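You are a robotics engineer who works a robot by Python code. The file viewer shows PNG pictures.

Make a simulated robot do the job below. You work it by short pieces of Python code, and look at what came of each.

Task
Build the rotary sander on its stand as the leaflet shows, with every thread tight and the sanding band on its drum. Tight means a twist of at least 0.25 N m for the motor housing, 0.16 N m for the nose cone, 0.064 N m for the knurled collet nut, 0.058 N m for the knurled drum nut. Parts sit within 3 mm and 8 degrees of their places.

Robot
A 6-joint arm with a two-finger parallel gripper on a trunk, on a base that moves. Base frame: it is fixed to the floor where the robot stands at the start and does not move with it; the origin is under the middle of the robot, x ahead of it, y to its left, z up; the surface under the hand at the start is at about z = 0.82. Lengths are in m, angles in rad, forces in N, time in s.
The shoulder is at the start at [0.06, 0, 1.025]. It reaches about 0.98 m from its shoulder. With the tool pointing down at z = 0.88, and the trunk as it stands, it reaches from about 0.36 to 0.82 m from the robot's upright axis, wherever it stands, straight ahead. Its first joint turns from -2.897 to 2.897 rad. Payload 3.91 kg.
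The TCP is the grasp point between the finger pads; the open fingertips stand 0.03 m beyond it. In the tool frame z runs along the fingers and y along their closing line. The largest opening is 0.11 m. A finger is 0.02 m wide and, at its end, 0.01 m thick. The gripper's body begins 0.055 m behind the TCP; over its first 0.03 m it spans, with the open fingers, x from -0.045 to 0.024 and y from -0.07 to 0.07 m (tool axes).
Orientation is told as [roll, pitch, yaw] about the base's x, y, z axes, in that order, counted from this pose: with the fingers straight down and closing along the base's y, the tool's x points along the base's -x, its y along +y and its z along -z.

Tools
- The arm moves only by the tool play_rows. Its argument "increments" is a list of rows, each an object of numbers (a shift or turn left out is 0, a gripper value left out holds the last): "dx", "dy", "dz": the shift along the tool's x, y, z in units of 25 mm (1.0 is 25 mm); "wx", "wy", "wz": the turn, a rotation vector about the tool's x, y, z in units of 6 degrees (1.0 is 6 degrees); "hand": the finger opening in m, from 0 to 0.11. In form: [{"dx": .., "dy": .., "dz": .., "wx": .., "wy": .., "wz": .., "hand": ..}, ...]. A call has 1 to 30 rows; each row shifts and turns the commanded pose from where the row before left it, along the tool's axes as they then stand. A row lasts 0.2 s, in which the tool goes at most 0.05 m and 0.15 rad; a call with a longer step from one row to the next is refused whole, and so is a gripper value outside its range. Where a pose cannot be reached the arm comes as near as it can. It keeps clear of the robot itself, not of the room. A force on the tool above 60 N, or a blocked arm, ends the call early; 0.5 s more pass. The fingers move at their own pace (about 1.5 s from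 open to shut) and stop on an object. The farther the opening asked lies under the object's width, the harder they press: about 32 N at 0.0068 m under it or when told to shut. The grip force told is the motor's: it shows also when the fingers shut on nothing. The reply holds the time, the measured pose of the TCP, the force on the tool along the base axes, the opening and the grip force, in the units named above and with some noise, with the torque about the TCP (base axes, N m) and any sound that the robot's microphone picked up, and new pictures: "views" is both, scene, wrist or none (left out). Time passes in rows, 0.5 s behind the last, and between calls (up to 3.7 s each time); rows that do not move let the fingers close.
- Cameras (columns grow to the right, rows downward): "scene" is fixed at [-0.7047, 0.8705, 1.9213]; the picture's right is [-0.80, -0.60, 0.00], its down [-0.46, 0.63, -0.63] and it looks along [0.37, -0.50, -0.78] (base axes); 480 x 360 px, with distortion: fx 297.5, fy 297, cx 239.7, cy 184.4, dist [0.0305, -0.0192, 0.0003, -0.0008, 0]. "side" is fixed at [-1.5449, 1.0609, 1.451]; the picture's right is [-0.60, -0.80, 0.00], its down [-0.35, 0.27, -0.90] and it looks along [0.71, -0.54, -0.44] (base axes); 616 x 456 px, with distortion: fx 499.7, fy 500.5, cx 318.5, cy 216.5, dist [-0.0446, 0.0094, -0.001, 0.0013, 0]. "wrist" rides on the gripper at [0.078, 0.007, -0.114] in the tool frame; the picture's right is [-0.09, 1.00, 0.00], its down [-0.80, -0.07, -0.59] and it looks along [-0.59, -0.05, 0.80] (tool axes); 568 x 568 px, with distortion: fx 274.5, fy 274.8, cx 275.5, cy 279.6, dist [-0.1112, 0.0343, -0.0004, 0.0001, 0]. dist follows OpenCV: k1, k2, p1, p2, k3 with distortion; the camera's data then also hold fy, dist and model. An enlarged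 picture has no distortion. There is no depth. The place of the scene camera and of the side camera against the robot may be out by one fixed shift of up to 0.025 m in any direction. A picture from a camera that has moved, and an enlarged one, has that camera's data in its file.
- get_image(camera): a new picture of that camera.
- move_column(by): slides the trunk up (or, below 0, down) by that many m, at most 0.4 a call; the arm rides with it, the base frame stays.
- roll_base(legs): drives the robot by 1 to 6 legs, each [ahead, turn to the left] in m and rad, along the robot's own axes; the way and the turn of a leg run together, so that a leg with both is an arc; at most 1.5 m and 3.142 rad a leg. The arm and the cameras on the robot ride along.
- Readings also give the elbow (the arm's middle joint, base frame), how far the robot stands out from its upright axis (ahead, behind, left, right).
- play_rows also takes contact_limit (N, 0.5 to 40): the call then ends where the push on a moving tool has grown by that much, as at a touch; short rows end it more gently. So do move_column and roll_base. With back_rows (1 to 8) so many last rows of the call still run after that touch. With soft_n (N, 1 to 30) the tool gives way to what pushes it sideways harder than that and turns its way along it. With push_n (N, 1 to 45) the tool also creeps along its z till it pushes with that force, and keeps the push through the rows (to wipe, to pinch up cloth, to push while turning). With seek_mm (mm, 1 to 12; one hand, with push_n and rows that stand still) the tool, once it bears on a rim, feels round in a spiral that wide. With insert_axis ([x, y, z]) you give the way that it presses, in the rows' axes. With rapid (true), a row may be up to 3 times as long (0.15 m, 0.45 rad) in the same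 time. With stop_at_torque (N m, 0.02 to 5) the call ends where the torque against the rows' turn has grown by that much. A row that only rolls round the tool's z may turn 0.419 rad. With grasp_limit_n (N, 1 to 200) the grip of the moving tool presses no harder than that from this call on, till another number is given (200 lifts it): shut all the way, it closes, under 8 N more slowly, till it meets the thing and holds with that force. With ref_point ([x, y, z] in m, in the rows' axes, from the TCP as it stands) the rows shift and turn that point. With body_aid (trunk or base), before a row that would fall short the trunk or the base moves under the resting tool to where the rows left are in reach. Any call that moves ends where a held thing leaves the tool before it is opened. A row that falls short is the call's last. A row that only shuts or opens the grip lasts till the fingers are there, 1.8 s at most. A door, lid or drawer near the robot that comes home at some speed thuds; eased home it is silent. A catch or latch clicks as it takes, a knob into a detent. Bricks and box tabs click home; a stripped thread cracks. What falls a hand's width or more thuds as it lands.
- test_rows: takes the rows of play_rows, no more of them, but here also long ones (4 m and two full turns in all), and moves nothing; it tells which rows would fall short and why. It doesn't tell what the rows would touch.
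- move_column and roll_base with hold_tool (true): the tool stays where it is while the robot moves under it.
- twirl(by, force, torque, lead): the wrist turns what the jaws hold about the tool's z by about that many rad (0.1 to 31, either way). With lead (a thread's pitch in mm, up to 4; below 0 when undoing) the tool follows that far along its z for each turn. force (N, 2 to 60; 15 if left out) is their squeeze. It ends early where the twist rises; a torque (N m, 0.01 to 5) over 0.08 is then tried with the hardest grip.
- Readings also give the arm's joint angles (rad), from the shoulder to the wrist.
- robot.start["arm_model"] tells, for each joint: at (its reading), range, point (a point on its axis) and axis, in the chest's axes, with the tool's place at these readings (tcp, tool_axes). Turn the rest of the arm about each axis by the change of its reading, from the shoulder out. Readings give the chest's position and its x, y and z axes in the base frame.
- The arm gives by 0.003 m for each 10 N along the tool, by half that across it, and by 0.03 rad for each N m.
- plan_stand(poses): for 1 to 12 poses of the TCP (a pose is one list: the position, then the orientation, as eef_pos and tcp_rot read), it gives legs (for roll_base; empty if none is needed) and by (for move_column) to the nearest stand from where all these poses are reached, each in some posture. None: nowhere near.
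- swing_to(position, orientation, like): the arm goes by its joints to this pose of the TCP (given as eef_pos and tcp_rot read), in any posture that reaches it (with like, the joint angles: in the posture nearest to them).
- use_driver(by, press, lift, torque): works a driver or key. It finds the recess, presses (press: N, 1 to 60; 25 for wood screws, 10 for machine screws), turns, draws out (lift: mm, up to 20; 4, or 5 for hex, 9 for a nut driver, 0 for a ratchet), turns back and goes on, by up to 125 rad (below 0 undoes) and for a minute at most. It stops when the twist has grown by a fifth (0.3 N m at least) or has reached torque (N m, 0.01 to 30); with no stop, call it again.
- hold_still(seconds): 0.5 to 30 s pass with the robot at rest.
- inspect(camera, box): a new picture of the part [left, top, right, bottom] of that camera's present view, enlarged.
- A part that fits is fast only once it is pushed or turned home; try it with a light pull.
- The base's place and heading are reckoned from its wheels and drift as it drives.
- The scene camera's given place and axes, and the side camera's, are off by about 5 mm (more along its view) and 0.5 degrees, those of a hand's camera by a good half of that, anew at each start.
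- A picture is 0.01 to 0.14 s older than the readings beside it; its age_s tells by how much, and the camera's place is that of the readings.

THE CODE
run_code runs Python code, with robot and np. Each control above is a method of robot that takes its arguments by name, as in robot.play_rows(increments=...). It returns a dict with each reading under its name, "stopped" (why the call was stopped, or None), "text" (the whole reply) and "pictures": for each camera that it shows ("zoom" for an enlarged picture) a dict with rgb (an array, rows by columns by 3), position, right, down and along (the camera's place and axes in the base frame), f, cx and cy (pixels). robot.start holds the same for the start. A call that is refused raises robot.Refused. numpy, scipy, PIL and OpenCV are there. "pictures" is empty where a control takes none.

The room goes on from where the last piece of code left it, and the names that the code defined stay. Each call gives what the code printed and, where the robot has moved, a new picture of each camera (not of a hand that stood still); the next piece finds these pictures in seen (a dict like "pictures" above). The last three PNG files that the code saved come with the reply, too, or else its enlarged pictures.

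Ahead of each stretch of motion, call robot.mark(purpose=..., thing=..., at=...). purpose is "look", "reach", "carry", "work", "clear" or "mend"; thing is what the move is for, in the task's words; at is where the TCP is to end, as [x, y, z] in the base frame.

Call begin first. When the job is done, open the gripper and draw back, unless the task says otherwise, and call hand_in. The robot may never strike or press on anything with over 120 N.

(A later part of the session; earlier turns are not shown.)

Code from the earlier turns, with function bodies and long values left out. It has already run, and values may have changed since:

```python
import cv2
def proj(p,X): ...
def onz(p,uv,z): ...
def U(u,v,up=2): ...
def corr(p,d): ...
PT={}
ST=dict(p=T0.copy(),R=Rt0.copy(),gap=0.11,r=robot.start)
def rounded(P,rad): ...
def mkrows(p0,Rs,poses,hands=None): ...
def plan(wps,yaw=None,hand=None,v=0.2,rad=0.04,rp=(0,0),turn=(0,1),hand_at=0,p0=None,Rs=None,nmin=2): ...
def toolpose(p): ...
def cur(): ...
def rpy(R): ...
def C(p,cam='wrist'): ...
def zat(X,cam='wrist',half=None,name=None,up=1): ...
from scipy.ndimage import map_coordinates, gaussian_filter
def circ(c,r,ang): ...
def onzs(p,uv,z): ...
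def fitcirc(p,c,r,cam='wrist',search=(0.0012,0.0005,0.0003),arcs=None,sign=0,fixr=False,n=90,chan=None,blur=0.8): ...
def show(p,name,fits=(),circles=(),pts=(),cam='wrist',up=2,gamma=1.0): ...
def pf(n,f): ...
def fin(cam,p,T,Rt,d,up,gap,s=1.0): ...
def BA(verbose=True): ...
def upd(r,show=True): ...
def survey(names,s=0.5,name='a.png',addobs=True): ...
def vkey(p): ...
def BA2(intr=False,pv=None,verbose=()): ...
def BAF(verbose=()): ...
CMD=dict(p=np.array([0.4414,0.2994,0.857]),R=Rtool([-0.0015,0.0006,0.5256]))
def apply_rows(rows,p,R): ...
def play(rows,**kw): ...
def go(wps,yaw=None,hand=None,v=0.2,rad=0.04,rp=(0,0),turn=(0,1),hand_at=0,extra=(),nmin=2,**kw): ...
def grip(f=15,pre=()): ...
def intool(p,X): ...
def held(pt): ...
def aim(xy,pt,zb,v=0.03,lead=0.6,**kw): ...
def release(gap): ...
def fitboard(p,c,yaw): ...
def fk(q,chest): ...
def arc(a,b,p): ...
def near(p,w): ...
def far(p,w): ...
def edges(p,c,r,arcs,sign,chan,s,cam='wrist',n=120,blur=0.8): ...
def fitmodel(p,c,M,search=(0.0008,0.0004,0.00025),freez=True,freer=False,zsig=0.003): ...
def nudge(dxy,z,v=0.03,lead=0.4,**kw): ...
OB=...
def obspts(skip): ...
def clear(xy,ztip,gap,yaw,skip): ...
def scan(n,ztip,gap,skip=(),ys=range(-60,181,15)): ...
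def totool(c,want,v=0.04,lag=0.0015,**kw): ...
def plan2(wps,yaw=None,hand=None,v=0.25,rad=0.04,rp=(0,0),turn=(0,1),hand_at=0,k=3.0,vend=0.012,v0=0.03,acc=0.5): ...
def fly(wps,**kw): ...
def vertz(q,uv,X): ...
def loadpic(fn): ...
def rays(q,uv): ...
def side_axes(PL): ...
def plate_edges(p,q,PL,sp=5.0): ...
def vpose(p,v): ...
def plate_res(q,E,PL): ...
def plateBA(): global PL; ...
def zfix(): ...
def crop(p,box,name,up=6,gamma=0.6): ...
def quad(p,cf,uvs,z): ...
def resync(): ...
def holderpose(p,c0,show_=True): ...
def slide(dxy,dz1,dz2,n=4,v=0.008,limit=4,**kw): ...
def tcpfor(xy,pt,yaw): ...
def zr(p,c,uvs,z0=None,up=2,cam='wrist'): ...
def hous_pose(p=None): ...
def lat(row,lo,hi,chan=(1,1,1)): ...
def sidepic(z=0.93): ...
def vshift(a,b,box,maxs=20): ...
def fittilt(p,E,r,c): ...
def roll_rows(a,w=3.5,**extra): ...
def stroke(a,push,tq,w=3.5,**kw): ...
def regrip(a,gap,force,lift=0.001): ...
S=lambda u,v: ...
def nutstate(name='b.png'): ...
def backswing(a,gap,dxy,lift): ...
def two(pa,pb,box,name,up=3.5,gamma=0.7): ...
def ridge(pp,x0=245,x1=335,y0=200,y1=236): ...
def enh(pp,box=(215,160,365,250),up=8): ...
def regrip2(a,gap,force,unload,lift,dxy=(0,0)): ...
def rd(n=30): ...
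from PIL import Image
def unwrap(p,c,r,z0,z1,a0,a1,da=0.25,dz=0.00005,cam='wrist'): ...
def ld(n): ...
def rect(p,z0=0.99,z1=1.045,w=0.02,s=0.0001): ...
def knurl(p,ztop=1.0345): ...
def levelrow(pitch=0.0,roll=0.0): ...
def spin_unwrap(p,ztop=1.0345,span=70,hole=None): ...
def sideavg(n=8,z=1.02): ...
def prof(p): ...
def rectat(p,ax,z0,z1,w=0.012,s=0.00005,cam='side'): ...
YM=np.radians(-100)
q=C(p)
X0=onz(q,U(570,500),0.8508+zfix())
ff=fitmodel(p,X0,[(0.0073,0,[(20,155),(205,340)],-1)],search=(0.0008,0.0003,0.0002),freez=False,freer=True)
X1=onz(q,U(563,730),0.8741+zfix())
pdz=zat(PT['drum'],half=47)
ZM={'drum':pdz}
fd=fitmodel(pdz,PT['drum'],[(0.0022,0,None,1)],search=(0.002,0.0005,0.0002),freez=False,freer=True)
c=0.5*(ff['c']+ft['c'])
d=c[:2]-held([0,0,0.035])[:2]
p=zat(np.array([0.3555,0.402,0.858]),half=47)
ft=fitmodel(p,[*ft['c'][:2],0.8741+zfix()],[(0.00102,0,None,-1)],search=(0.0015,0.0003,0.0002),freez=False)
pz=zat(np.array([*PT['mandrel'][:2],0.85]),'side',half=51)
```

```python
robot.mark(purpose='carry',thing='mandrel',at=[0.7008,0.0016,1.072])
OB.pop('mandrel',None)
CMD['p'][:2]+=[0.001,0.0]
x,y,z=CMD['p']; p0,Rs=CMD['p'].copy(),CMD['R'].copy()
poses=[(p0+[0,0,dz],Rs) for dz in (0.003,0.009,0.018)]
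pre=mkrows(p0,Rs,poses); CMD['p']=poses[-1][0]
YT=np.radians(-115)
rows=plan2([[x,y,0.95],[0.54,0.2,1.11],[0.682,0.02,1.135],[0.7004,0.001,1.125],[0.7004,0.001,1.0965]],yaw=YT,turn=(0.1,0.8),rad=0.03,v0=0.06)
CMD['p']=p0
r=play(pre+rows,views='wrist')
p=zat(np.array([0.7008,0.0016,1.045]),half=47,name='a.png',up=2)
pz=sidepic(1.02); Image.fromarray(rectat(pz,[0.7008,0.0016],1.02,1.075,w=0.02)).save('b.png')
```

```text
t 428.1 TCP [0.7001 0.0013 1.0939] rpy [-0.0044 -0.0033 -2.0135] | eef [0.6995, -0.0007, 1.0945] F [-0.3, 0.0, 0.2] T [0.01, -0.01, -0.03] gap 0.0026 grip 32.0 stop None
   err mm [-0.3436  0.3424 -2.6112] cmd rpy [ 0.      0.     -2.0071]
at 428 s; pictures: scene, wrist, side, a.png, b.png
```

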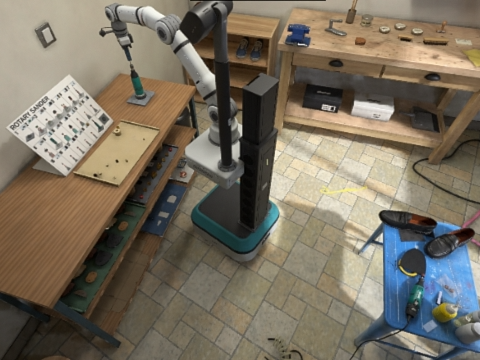

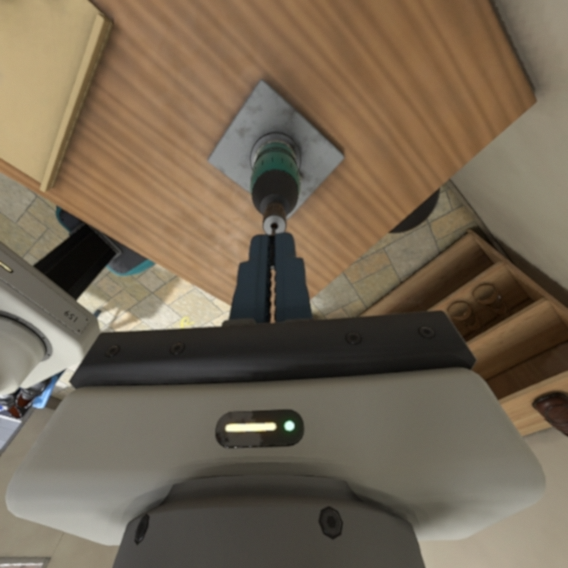

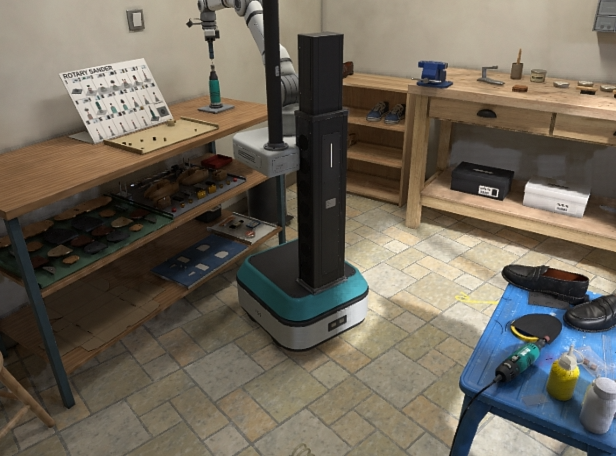

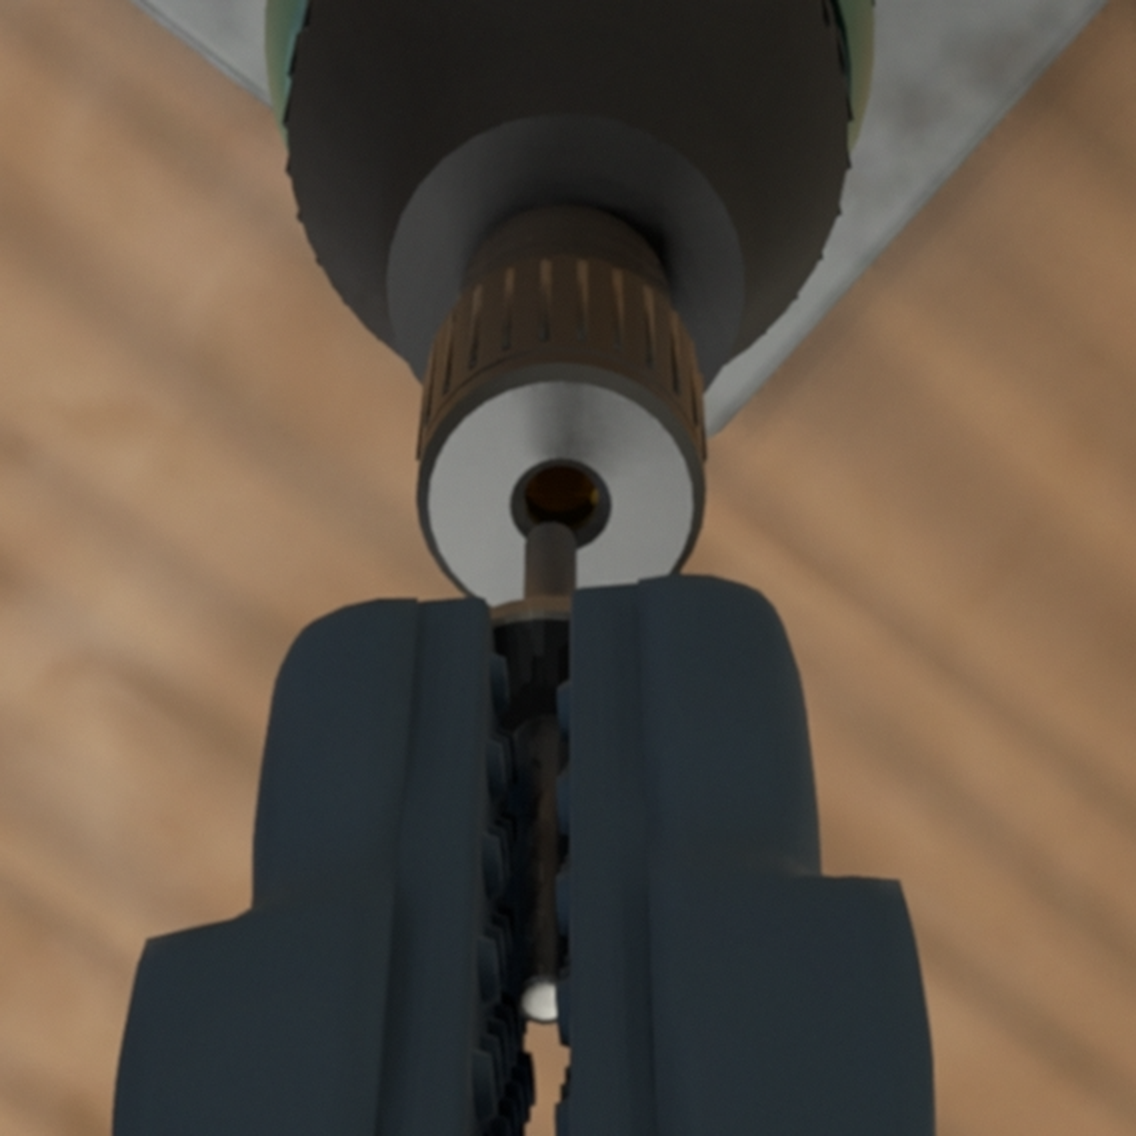

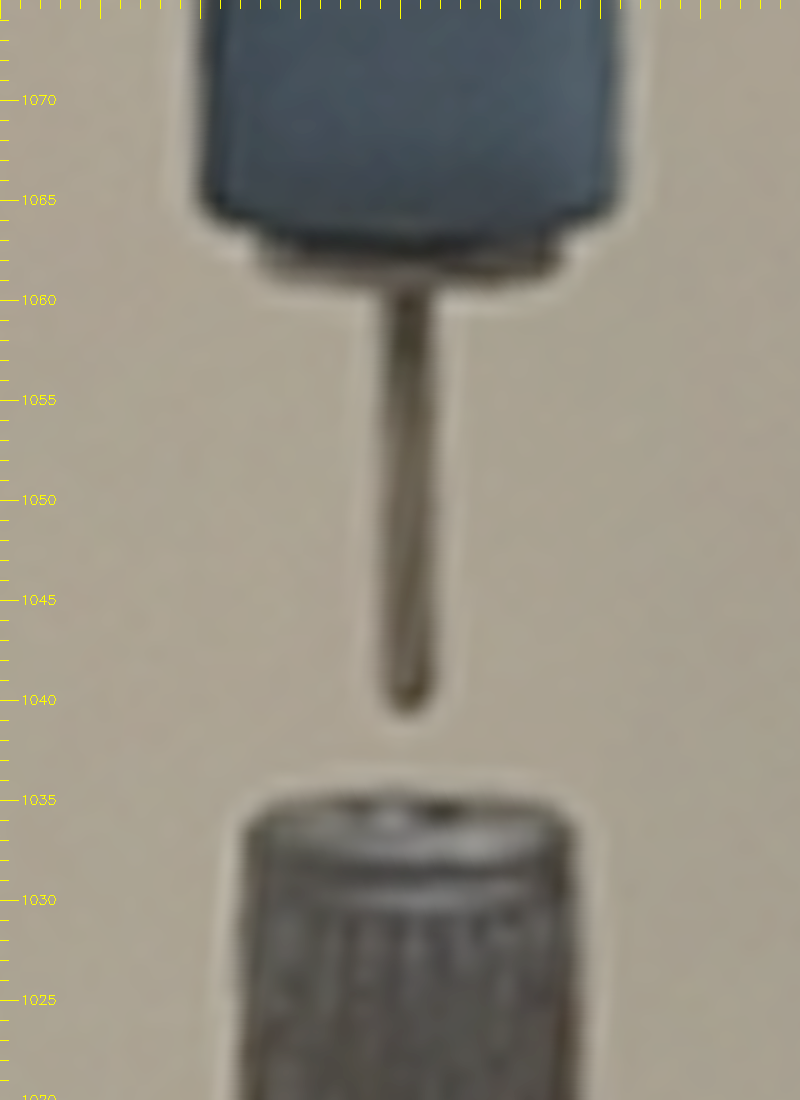

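```python
q=C(p)
fh=fitmodel(p,onz(q,U(560,505),1.0343+zfix()),[(0.002975,0,[(50,310)],1),(0.0078,0,[(60,300)],-1)],search=(0.0008,0.0003,0.0002),freez=False)
tip=onz(q,U(550.5,545),1.0402+zfix()); print('tip',tip,intool(p,tip),'hole-tip mm',1000*(fh['c']-tip),1000*ST['R'].T@(fh['c']-tip))
def sidelat(pz,zs,ax=(0.7008,0.0016),w=0.014,s=0.00005,win=None):
    q=C(pz,'side'); ax=np.array(ax[:2]); d=ax-q['position'][:2]; d/=np.linalg.norm(d); n=np.array([d[1],-d[0]]); Uu=np.arange(-w,w,s); out=[]
    for (z0,z1,r) in zs:
        Z=np.arange(z0,z1,0.0002)
        X=np.stack([ax[0]+n[0]*Uu[None]+0*Z[:,None],ax[1]+n[1]*Uu[None]+0*Z[:,None],Z[:,None]+0*Uu[None]],-1)
        uv=proj(q,X).astype(np.float32); v=cv2.remap(pz['rgb'],uv[...,0],uv[...,1],cv2.INTER_CUBIC).astype(float).mean((0,2)); g=np.gradient(gaussian_filter(v,3))
        e=[]
        for sg in (-1,1):
            m=abs(Uu-sg*r)<min(0.0025,r); gg=sg*g[m]; wt=np.clip(gg-0.5*gg.max(),0,None); e.append((Uu[m]*wt).sum()/wt.sum())
        out.append((round(500*(e[0]+e[1]),2),round(1000*(e[1]-e[0]),2)))
    print('side lateral (centre, width) mm',out,'n',n); return out,n
sidelat(pz,[(1.041,1.046,0.0015),(1.053,1.058,0.0015),(1.020,1.028,0.0085),(1.006,1.011,0.007),(0.997,1.001,0.0122)],w=0.017)
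show(p,'a.png',fits=[fh],pts=[tip],up=2);
```

```text
fit [0.7003 0.0011 1.0342] tool [0.0001 0.0005 0.0597] mad 0.043 frac [np.float64(1.0), np.float64(1.0)] 
tip [0.7    0.0018 1.0401] [0.0006 0.     0.0538] hole-tip mm [ 0.2252 -0.6611 -5.9   ] [-0.4815  0.5125  5.8994]
side lateral (centre, width) mm [(np.float64(0.4), np.float64(2.8)), (np.float64(0.41), np.float64(2.76)), (np.float64(0.48), np.float64(17.24)), (np.float64(0.48), np.float64(13.86)), (np.float64(-0.11), np.float64(24.86))] n [-0.4311 -0.9023]
at 428 s; pictures: a.png
```

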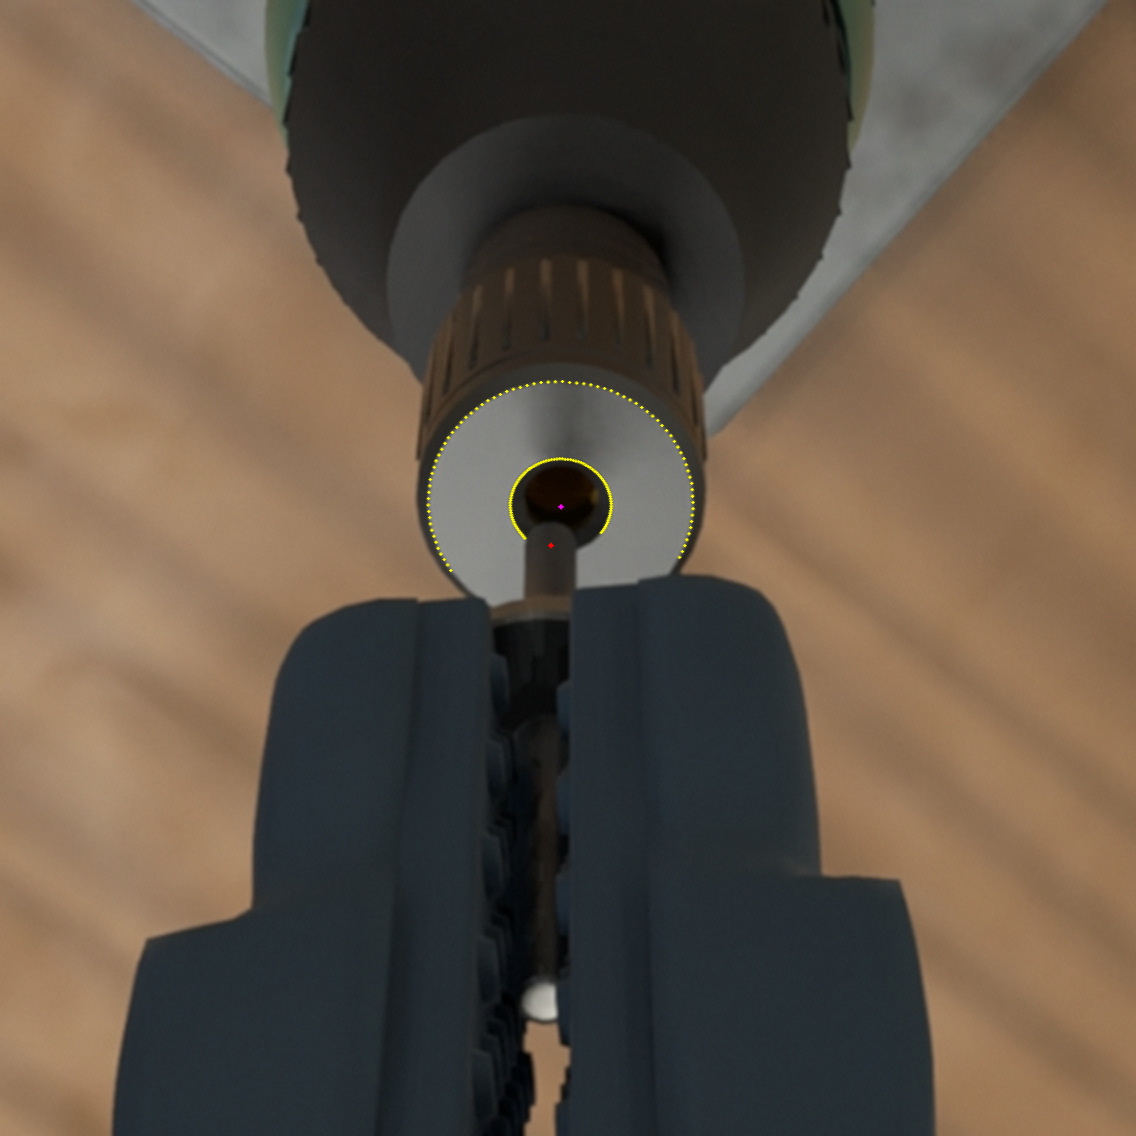

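```python
resync(); print(CMD['p'])
r=nudge((0.0003,-0.0002),CMD['p'][2]-0.027,v=0.022,lead=0.1,contact_limit=4,views='wrist')
p=zat(np.array([0.7008,0.0016,1.04]),half=47,name='a.png',up=2)
pz=sidepic(1.02); Image.fromarray(rectat(pz,[0.7008,0.0016],1.01,1.065,w=0.02)).save('b.png')
```

```text
[0.7004 0.001  1.0932]
t 430.5 TCP [0.6999 0.0005 1.0739] rpy [-0.0023 -0.0019 -2.0138] | eef [0.7004, -0.0012, 1.0754] F [0.5, -1.1, 4.6] T [0.04, -0.02, 0.01] gap 0.0026 grip 31.6 stop stopped in row 9: the force on the tool changed by as much as was asked; the commanded pose now lies on the row's line, as far along as the tool got
  >> heard: snap
  >> stopped in row 9: the force on the tool changed by as much as was asked; the commanded pose now lies on the row's line, as far along as the tool got
   err mm [-0.7823 -0.299   0.    ] cmd rpy [ 0.      0.     -2.0071]
at 430 s; pictures: scene, wrist, side, a.png, b.png
```

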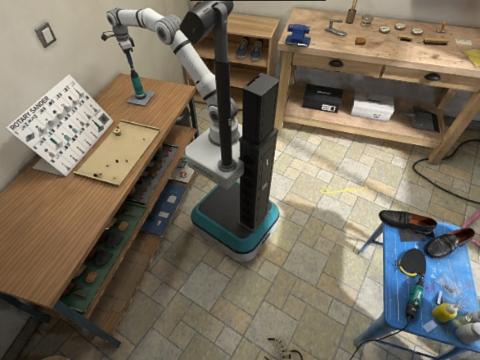

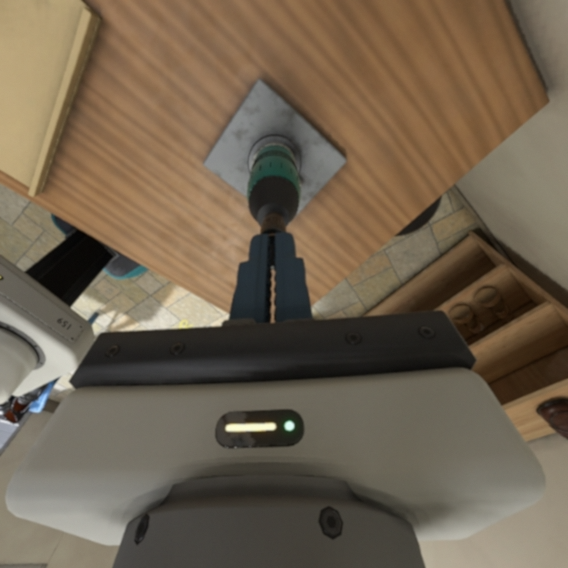

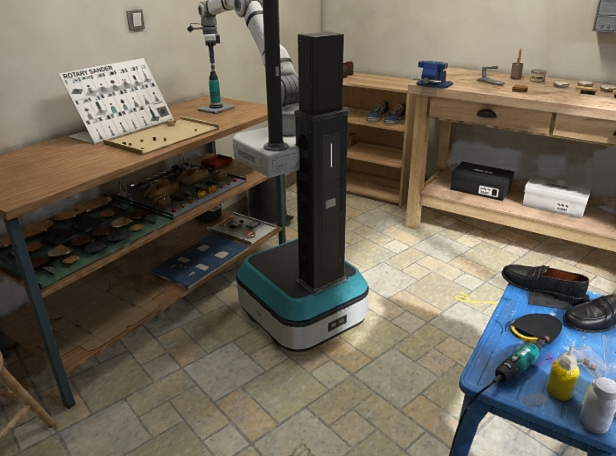

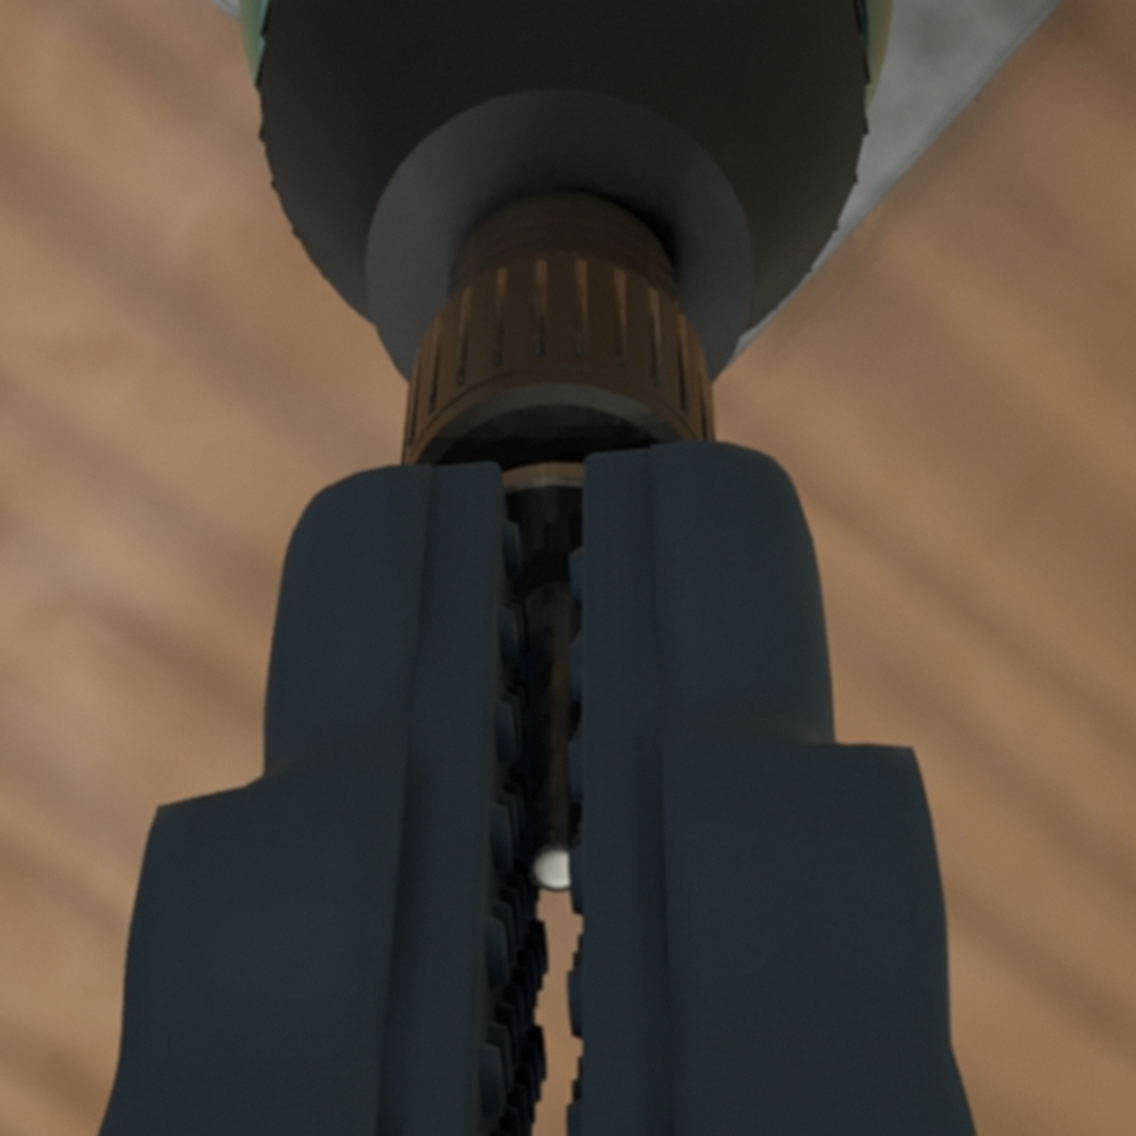

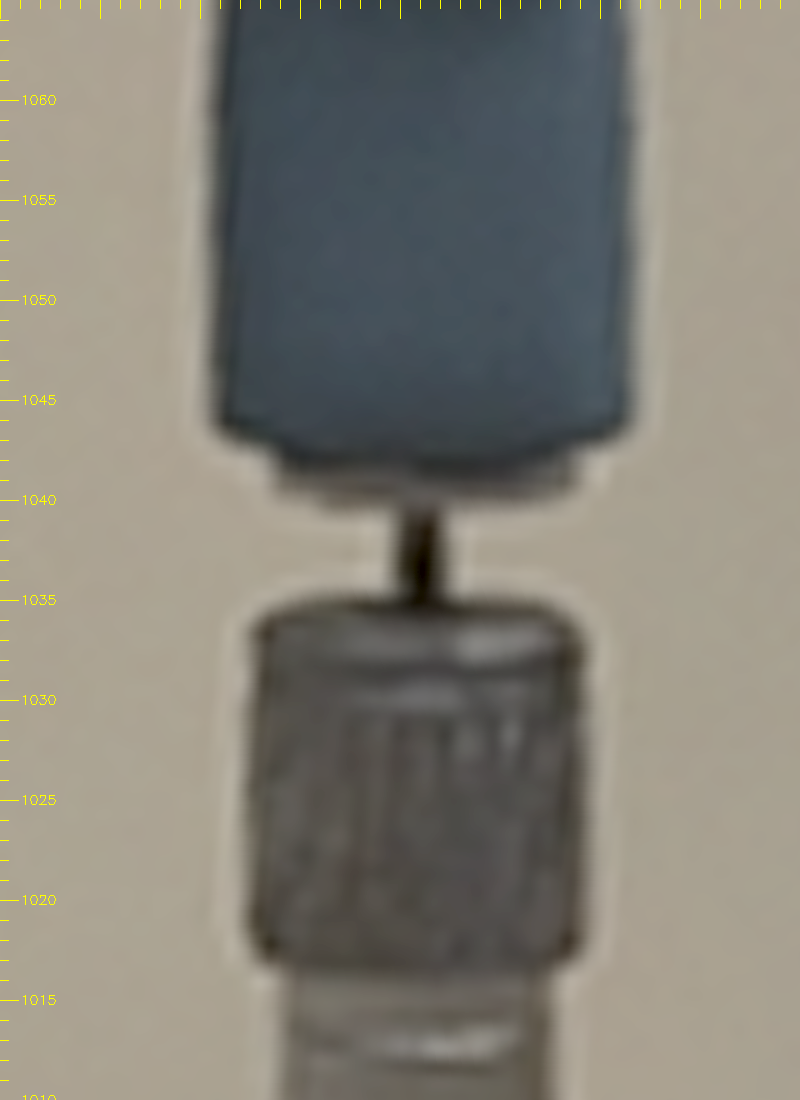

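```python
robot.mark(purpose='clear',thing='mandrel',at=[0.7008,0.0016,1.11])
r=play([dict(dz=-0.0012/0.025),dict(hand=0.021)])
robot.mark(purpose='reach',thing='drum',at=[0.3924,0.4319,0.862])
x,y,z=CMD['p']; tx,ty=0.3924+0.0003,0.4319-0.0006
r=fly([[x,y,1.125],[0.55,0.21,1.07],[tx+0.012,ty-0.014,0.93],[tx,ty,0.905],[tx,ty,0.869]],yaw=YM,turn=(0.1,0.8),rad=0.03)
p=zat(PT['drum'],half=47)
DR=[(0.00295,0,None,1),(0.0053,0,[(100,260)],-1)]
fd=fitmodel(p,[0.3924,0.4319,0.8397+zfix()],[(0.0061,-0.0008,[(-50,50)],1),(0.0061,-0.0122,[(120,240)],1)],search=(0.0025,0.0006,0.0002),freez=False)
show(p,'a.png',fits=[fd],gamma=0.5,up=2,circles=[(fd['c'],0.00295)]);
pz=sidepic(1.02); Image.fromarray(rectat(pz,[0.7008,0.0016],1.01,1.07,w=0.02)).save('b.png')
sidelat(pz,[(1.058,1.063,0.002),(1.046,1.051,0.002),(1.020,1.028,0.0085),(1.006,1.011,0.007),(0.997,1.001,0.0122)],w=0.017)
ZM['band']=zat(PT['band'],half=47)
```

```text
t 431.5 TCP [0.6999 0.0004 1.0737] rpy [-0.0032 -0.0023 -2.0138] | eef [0.7004, -0.0012, 1.0753] F [-1.1, -0.2, 0.1] T [0.01, -0.04, -0.01] gap 0.0206 grip 0.0 stop None
   err mm [-0.7927 -0.4006 -1.3602] cmd rpy [ 0.      0.     -2.0071]
18 rows
t 435.6 TCP [0.3932 0.4317 0.8695] rpy [-0.0091 -0.0009 -1.7481] | eef [0.3931, 0.4313, 0.8704] F [-0.1, 0.0, 0.6] T [-0.03, 0.01, 0.01] gap 0.0206 grip 0.0 stop None
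   err mm [0.5323 0.4196 0.5366] cmd rpy [ 0.      0.     -1.7453]
fit [0.3922 0.431  0.8395] tool [-0.0009 -0.0006  0.0301] mad 0.011 frac [np.float64(0.12), np.float64(1.0)] 
side lateral (centre, width) mm [(np.float64(0.45), np.float64(3.51)), (np.float64(0.63), np.float64(3.67)), (np.float64(0.56), np.float64(17.23)), (np.float64(0.58), np.float64(13.84)), (np.float64(-0.12), np.float64(24.85))] n [-0.4311 -0.9023]
at 436 s; pictures: scene, wrist, side, a.png, b.png
```

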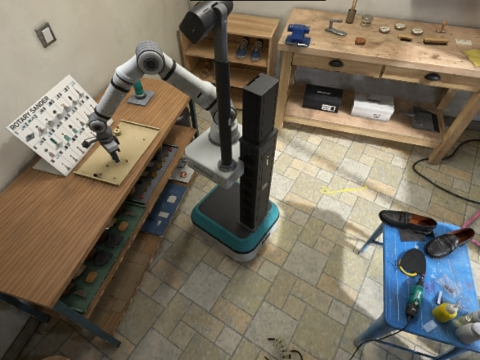

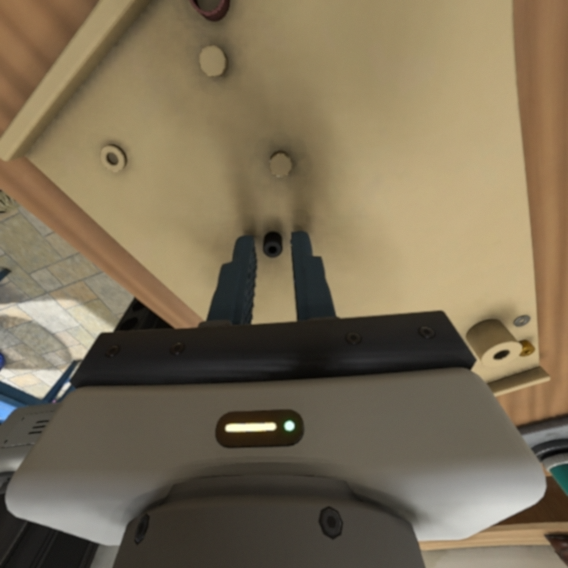

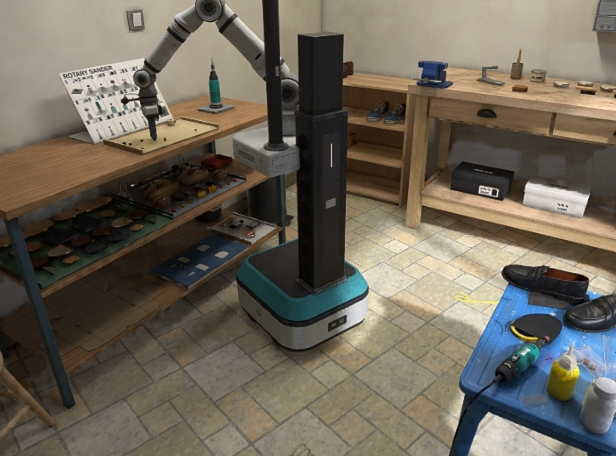

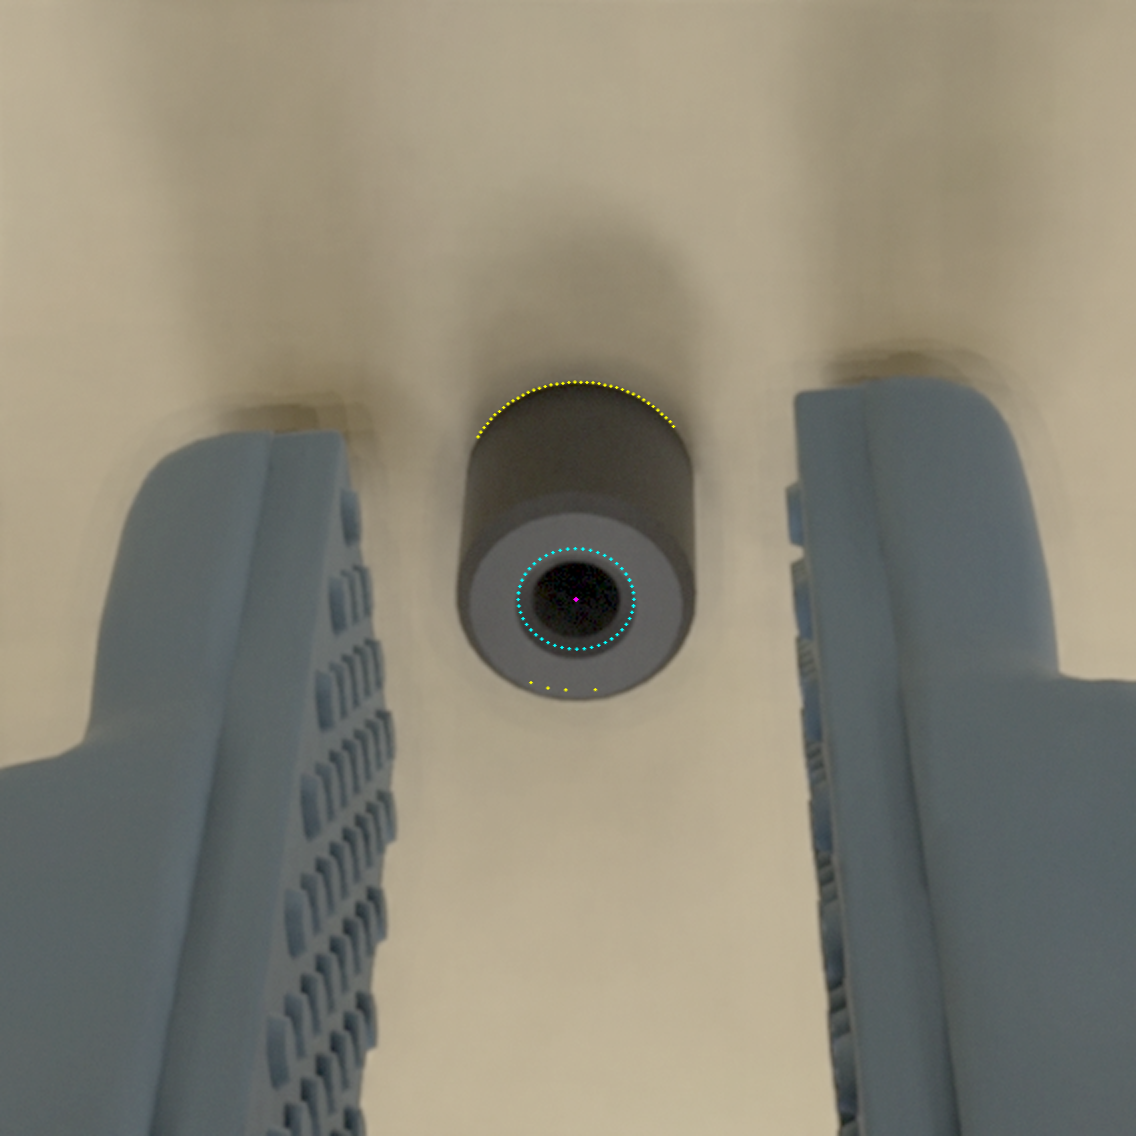

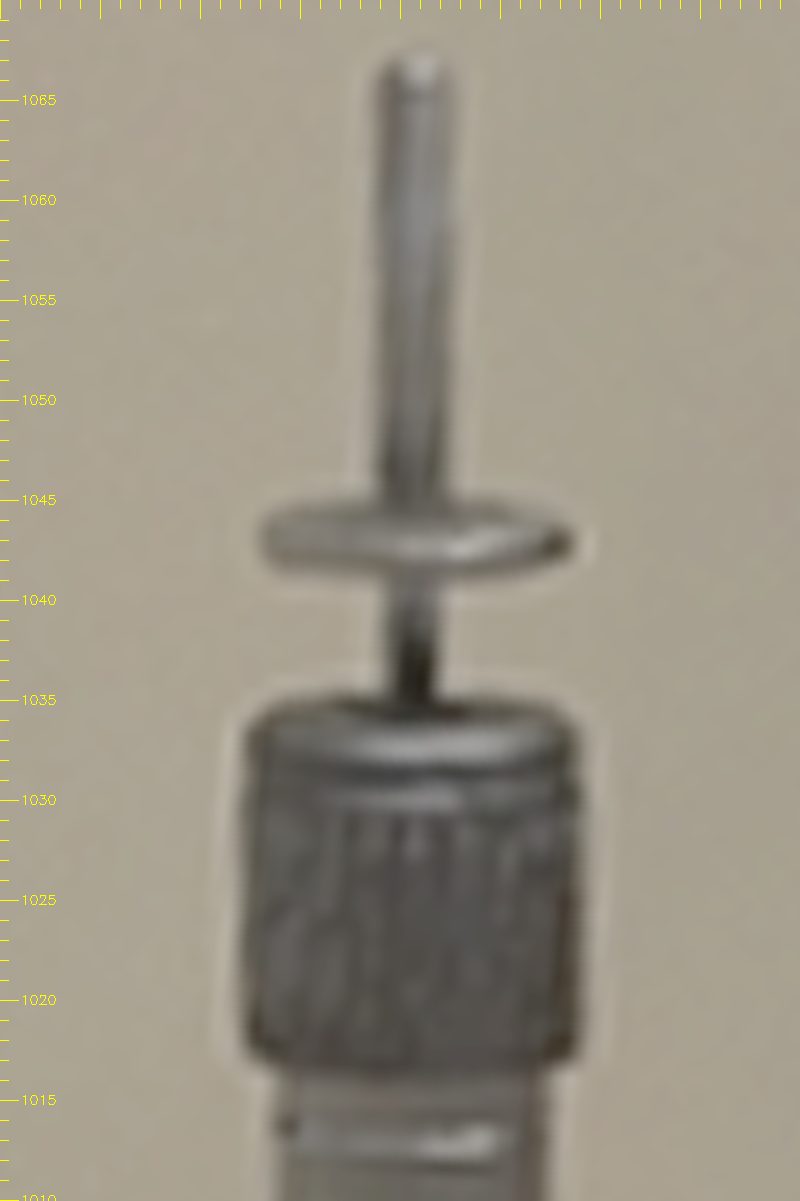

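```python
d=fd['c'][:2]-held([0,0,0.03])[:2]; R_=CMD['R']; dt=R_.T@np.array([d[0],d[1],0])*0.8
rows=[dict(dx=float(dt[0]/0.025),dy=float(dt[1]/0.025),dz=0.004/0.025,hand=0.017),dict(dz=0.0037/0.025),dict(),dict(hand=0.0)]
r=play(rows,grasp_limit_n=12,views='wrist')
p=zat(PT['drum'],half=47)
DR=[(0.003,0,None,1),(0.0053,0,[(110,250)],-1),(0.0053,0,[(-40,40)],1)]
fd=fitmodel(p,[*fd['c'][:2],0.8397+zfix()],DR,search=(0.001,0.0004,0.0002),freez=False,freer=True)
show(p,'a.png',fits=[fd],gamma=0.5,up=2);
pz=zat(np.array([*PT['drum'][:2],0.85]),'side',half=51); Image.fromarray(rectat(pz,PT['drum'],0.822,0.85,w=0.02)).save('b.png')
```

```text
t 437.6 TCP [0.3908 0.4317 0.8622] rpy [-0.006   0.003  -1.7487] | eef [0.3908, 0.4292, 0.861] F [0.1, 0.0, 0.9] T [-0.02, 0.02, -0.02] gap 0.0115 grip 13.1 stop None
  >> mean force: [0.06, -0.02, -0.23]
   err mm [-1.2929  1.0326  0.9107] cmd rpy [ 0.      0.     -1.7453]
fit [0.3907 0.4318 0.8405] tool [0.     0.0001 0.0217] mad 0.035 frac [np.float64(0.72), np.float64(0.47), np.float64(0.89)] ('d', array([ 5.7934, 10.915 , 11.0755]))
at 438 s; pictures: scene, wrist, side, a.png, b.png
```

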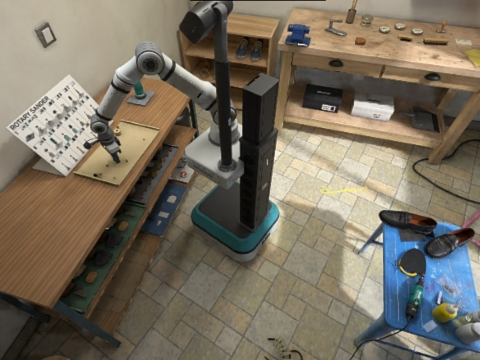

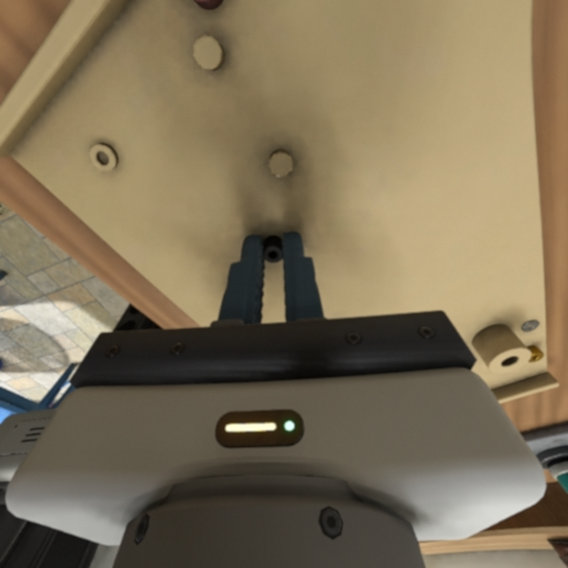

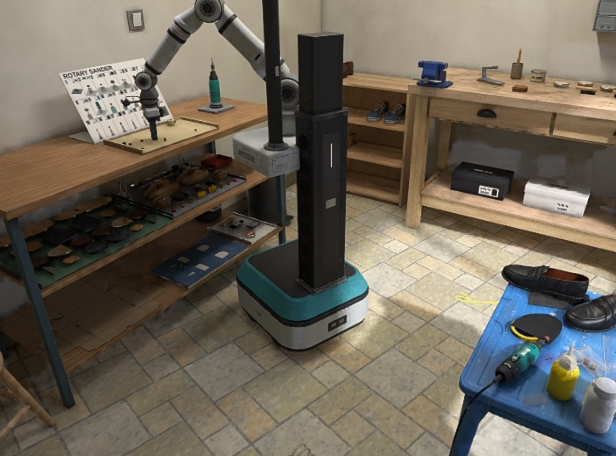

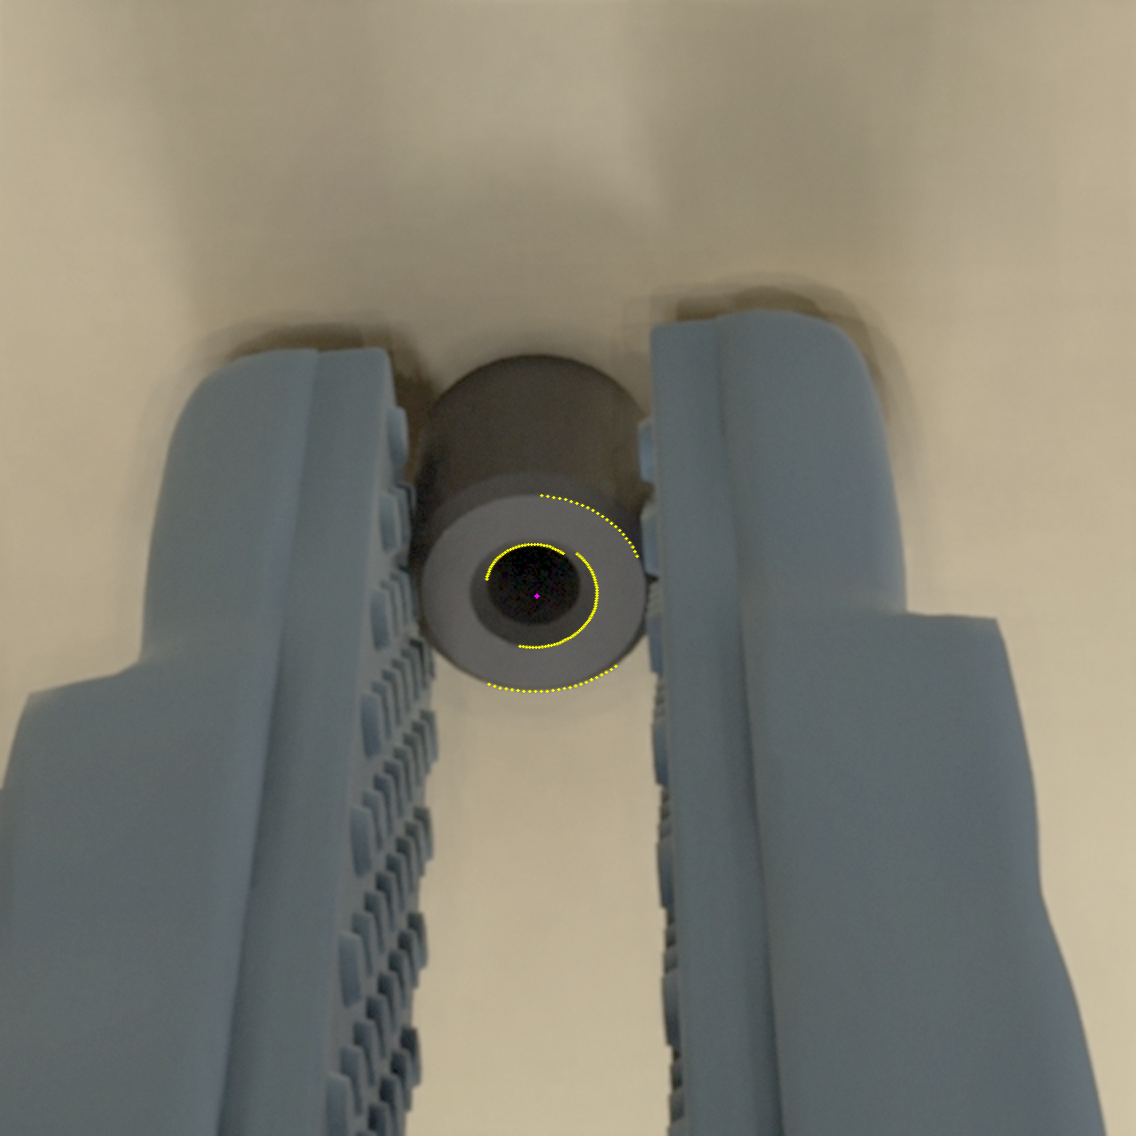

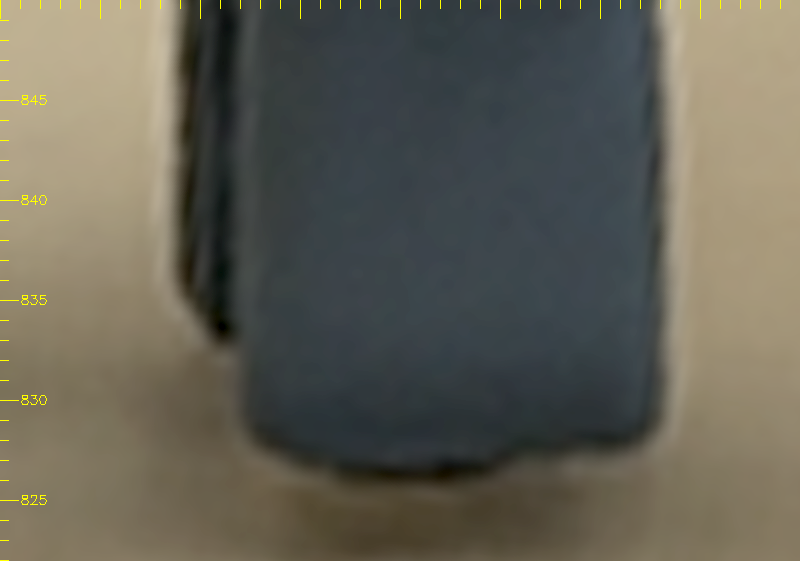

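```python
robot.mark(purpose='carry',thing='drum',at=[0.7008,0.0016,1.078])
OB.pop('drum',None); PDR=intool(p,fd['c'])
x,y,z=CMD['p']
r=fly([[x,y,0.94],[0.55,0.21,1.12],[0.682,0.02,1.148],[0.7006,0.001,1.138],[0.7006,0.001,1.1085]],yaw=YT,turn=(0.1,0.8),rad=0.03)
p=zat(np.array([0.7008,0.0016,1.065]),half=47,name='a.png',up=2)
pz=sidepic(1.02); Image.fromarray(rectat(pz,[0.7008,0.0016],1.03,1.085,w=0.02)).save('b.png')
```

```text
19 rows
t 441.8 TCP [ 0.7013 -0.0001  1.1065] rpy [-0.002  -0.004  -2.0101] | eef [0.6994, -0.0021, 1.1076] F [0.9, -0.4, 0.4] T [-0.02, -0.01, 0.02] gap 0.0114 grip 13.6 stop None
   err mm [ 0.702 -1.088 -1.971] cmd rpy [ 0.      0.     -2.0071]
at 442 s; pictures: scene, wrist, side, a.png, b.png
```

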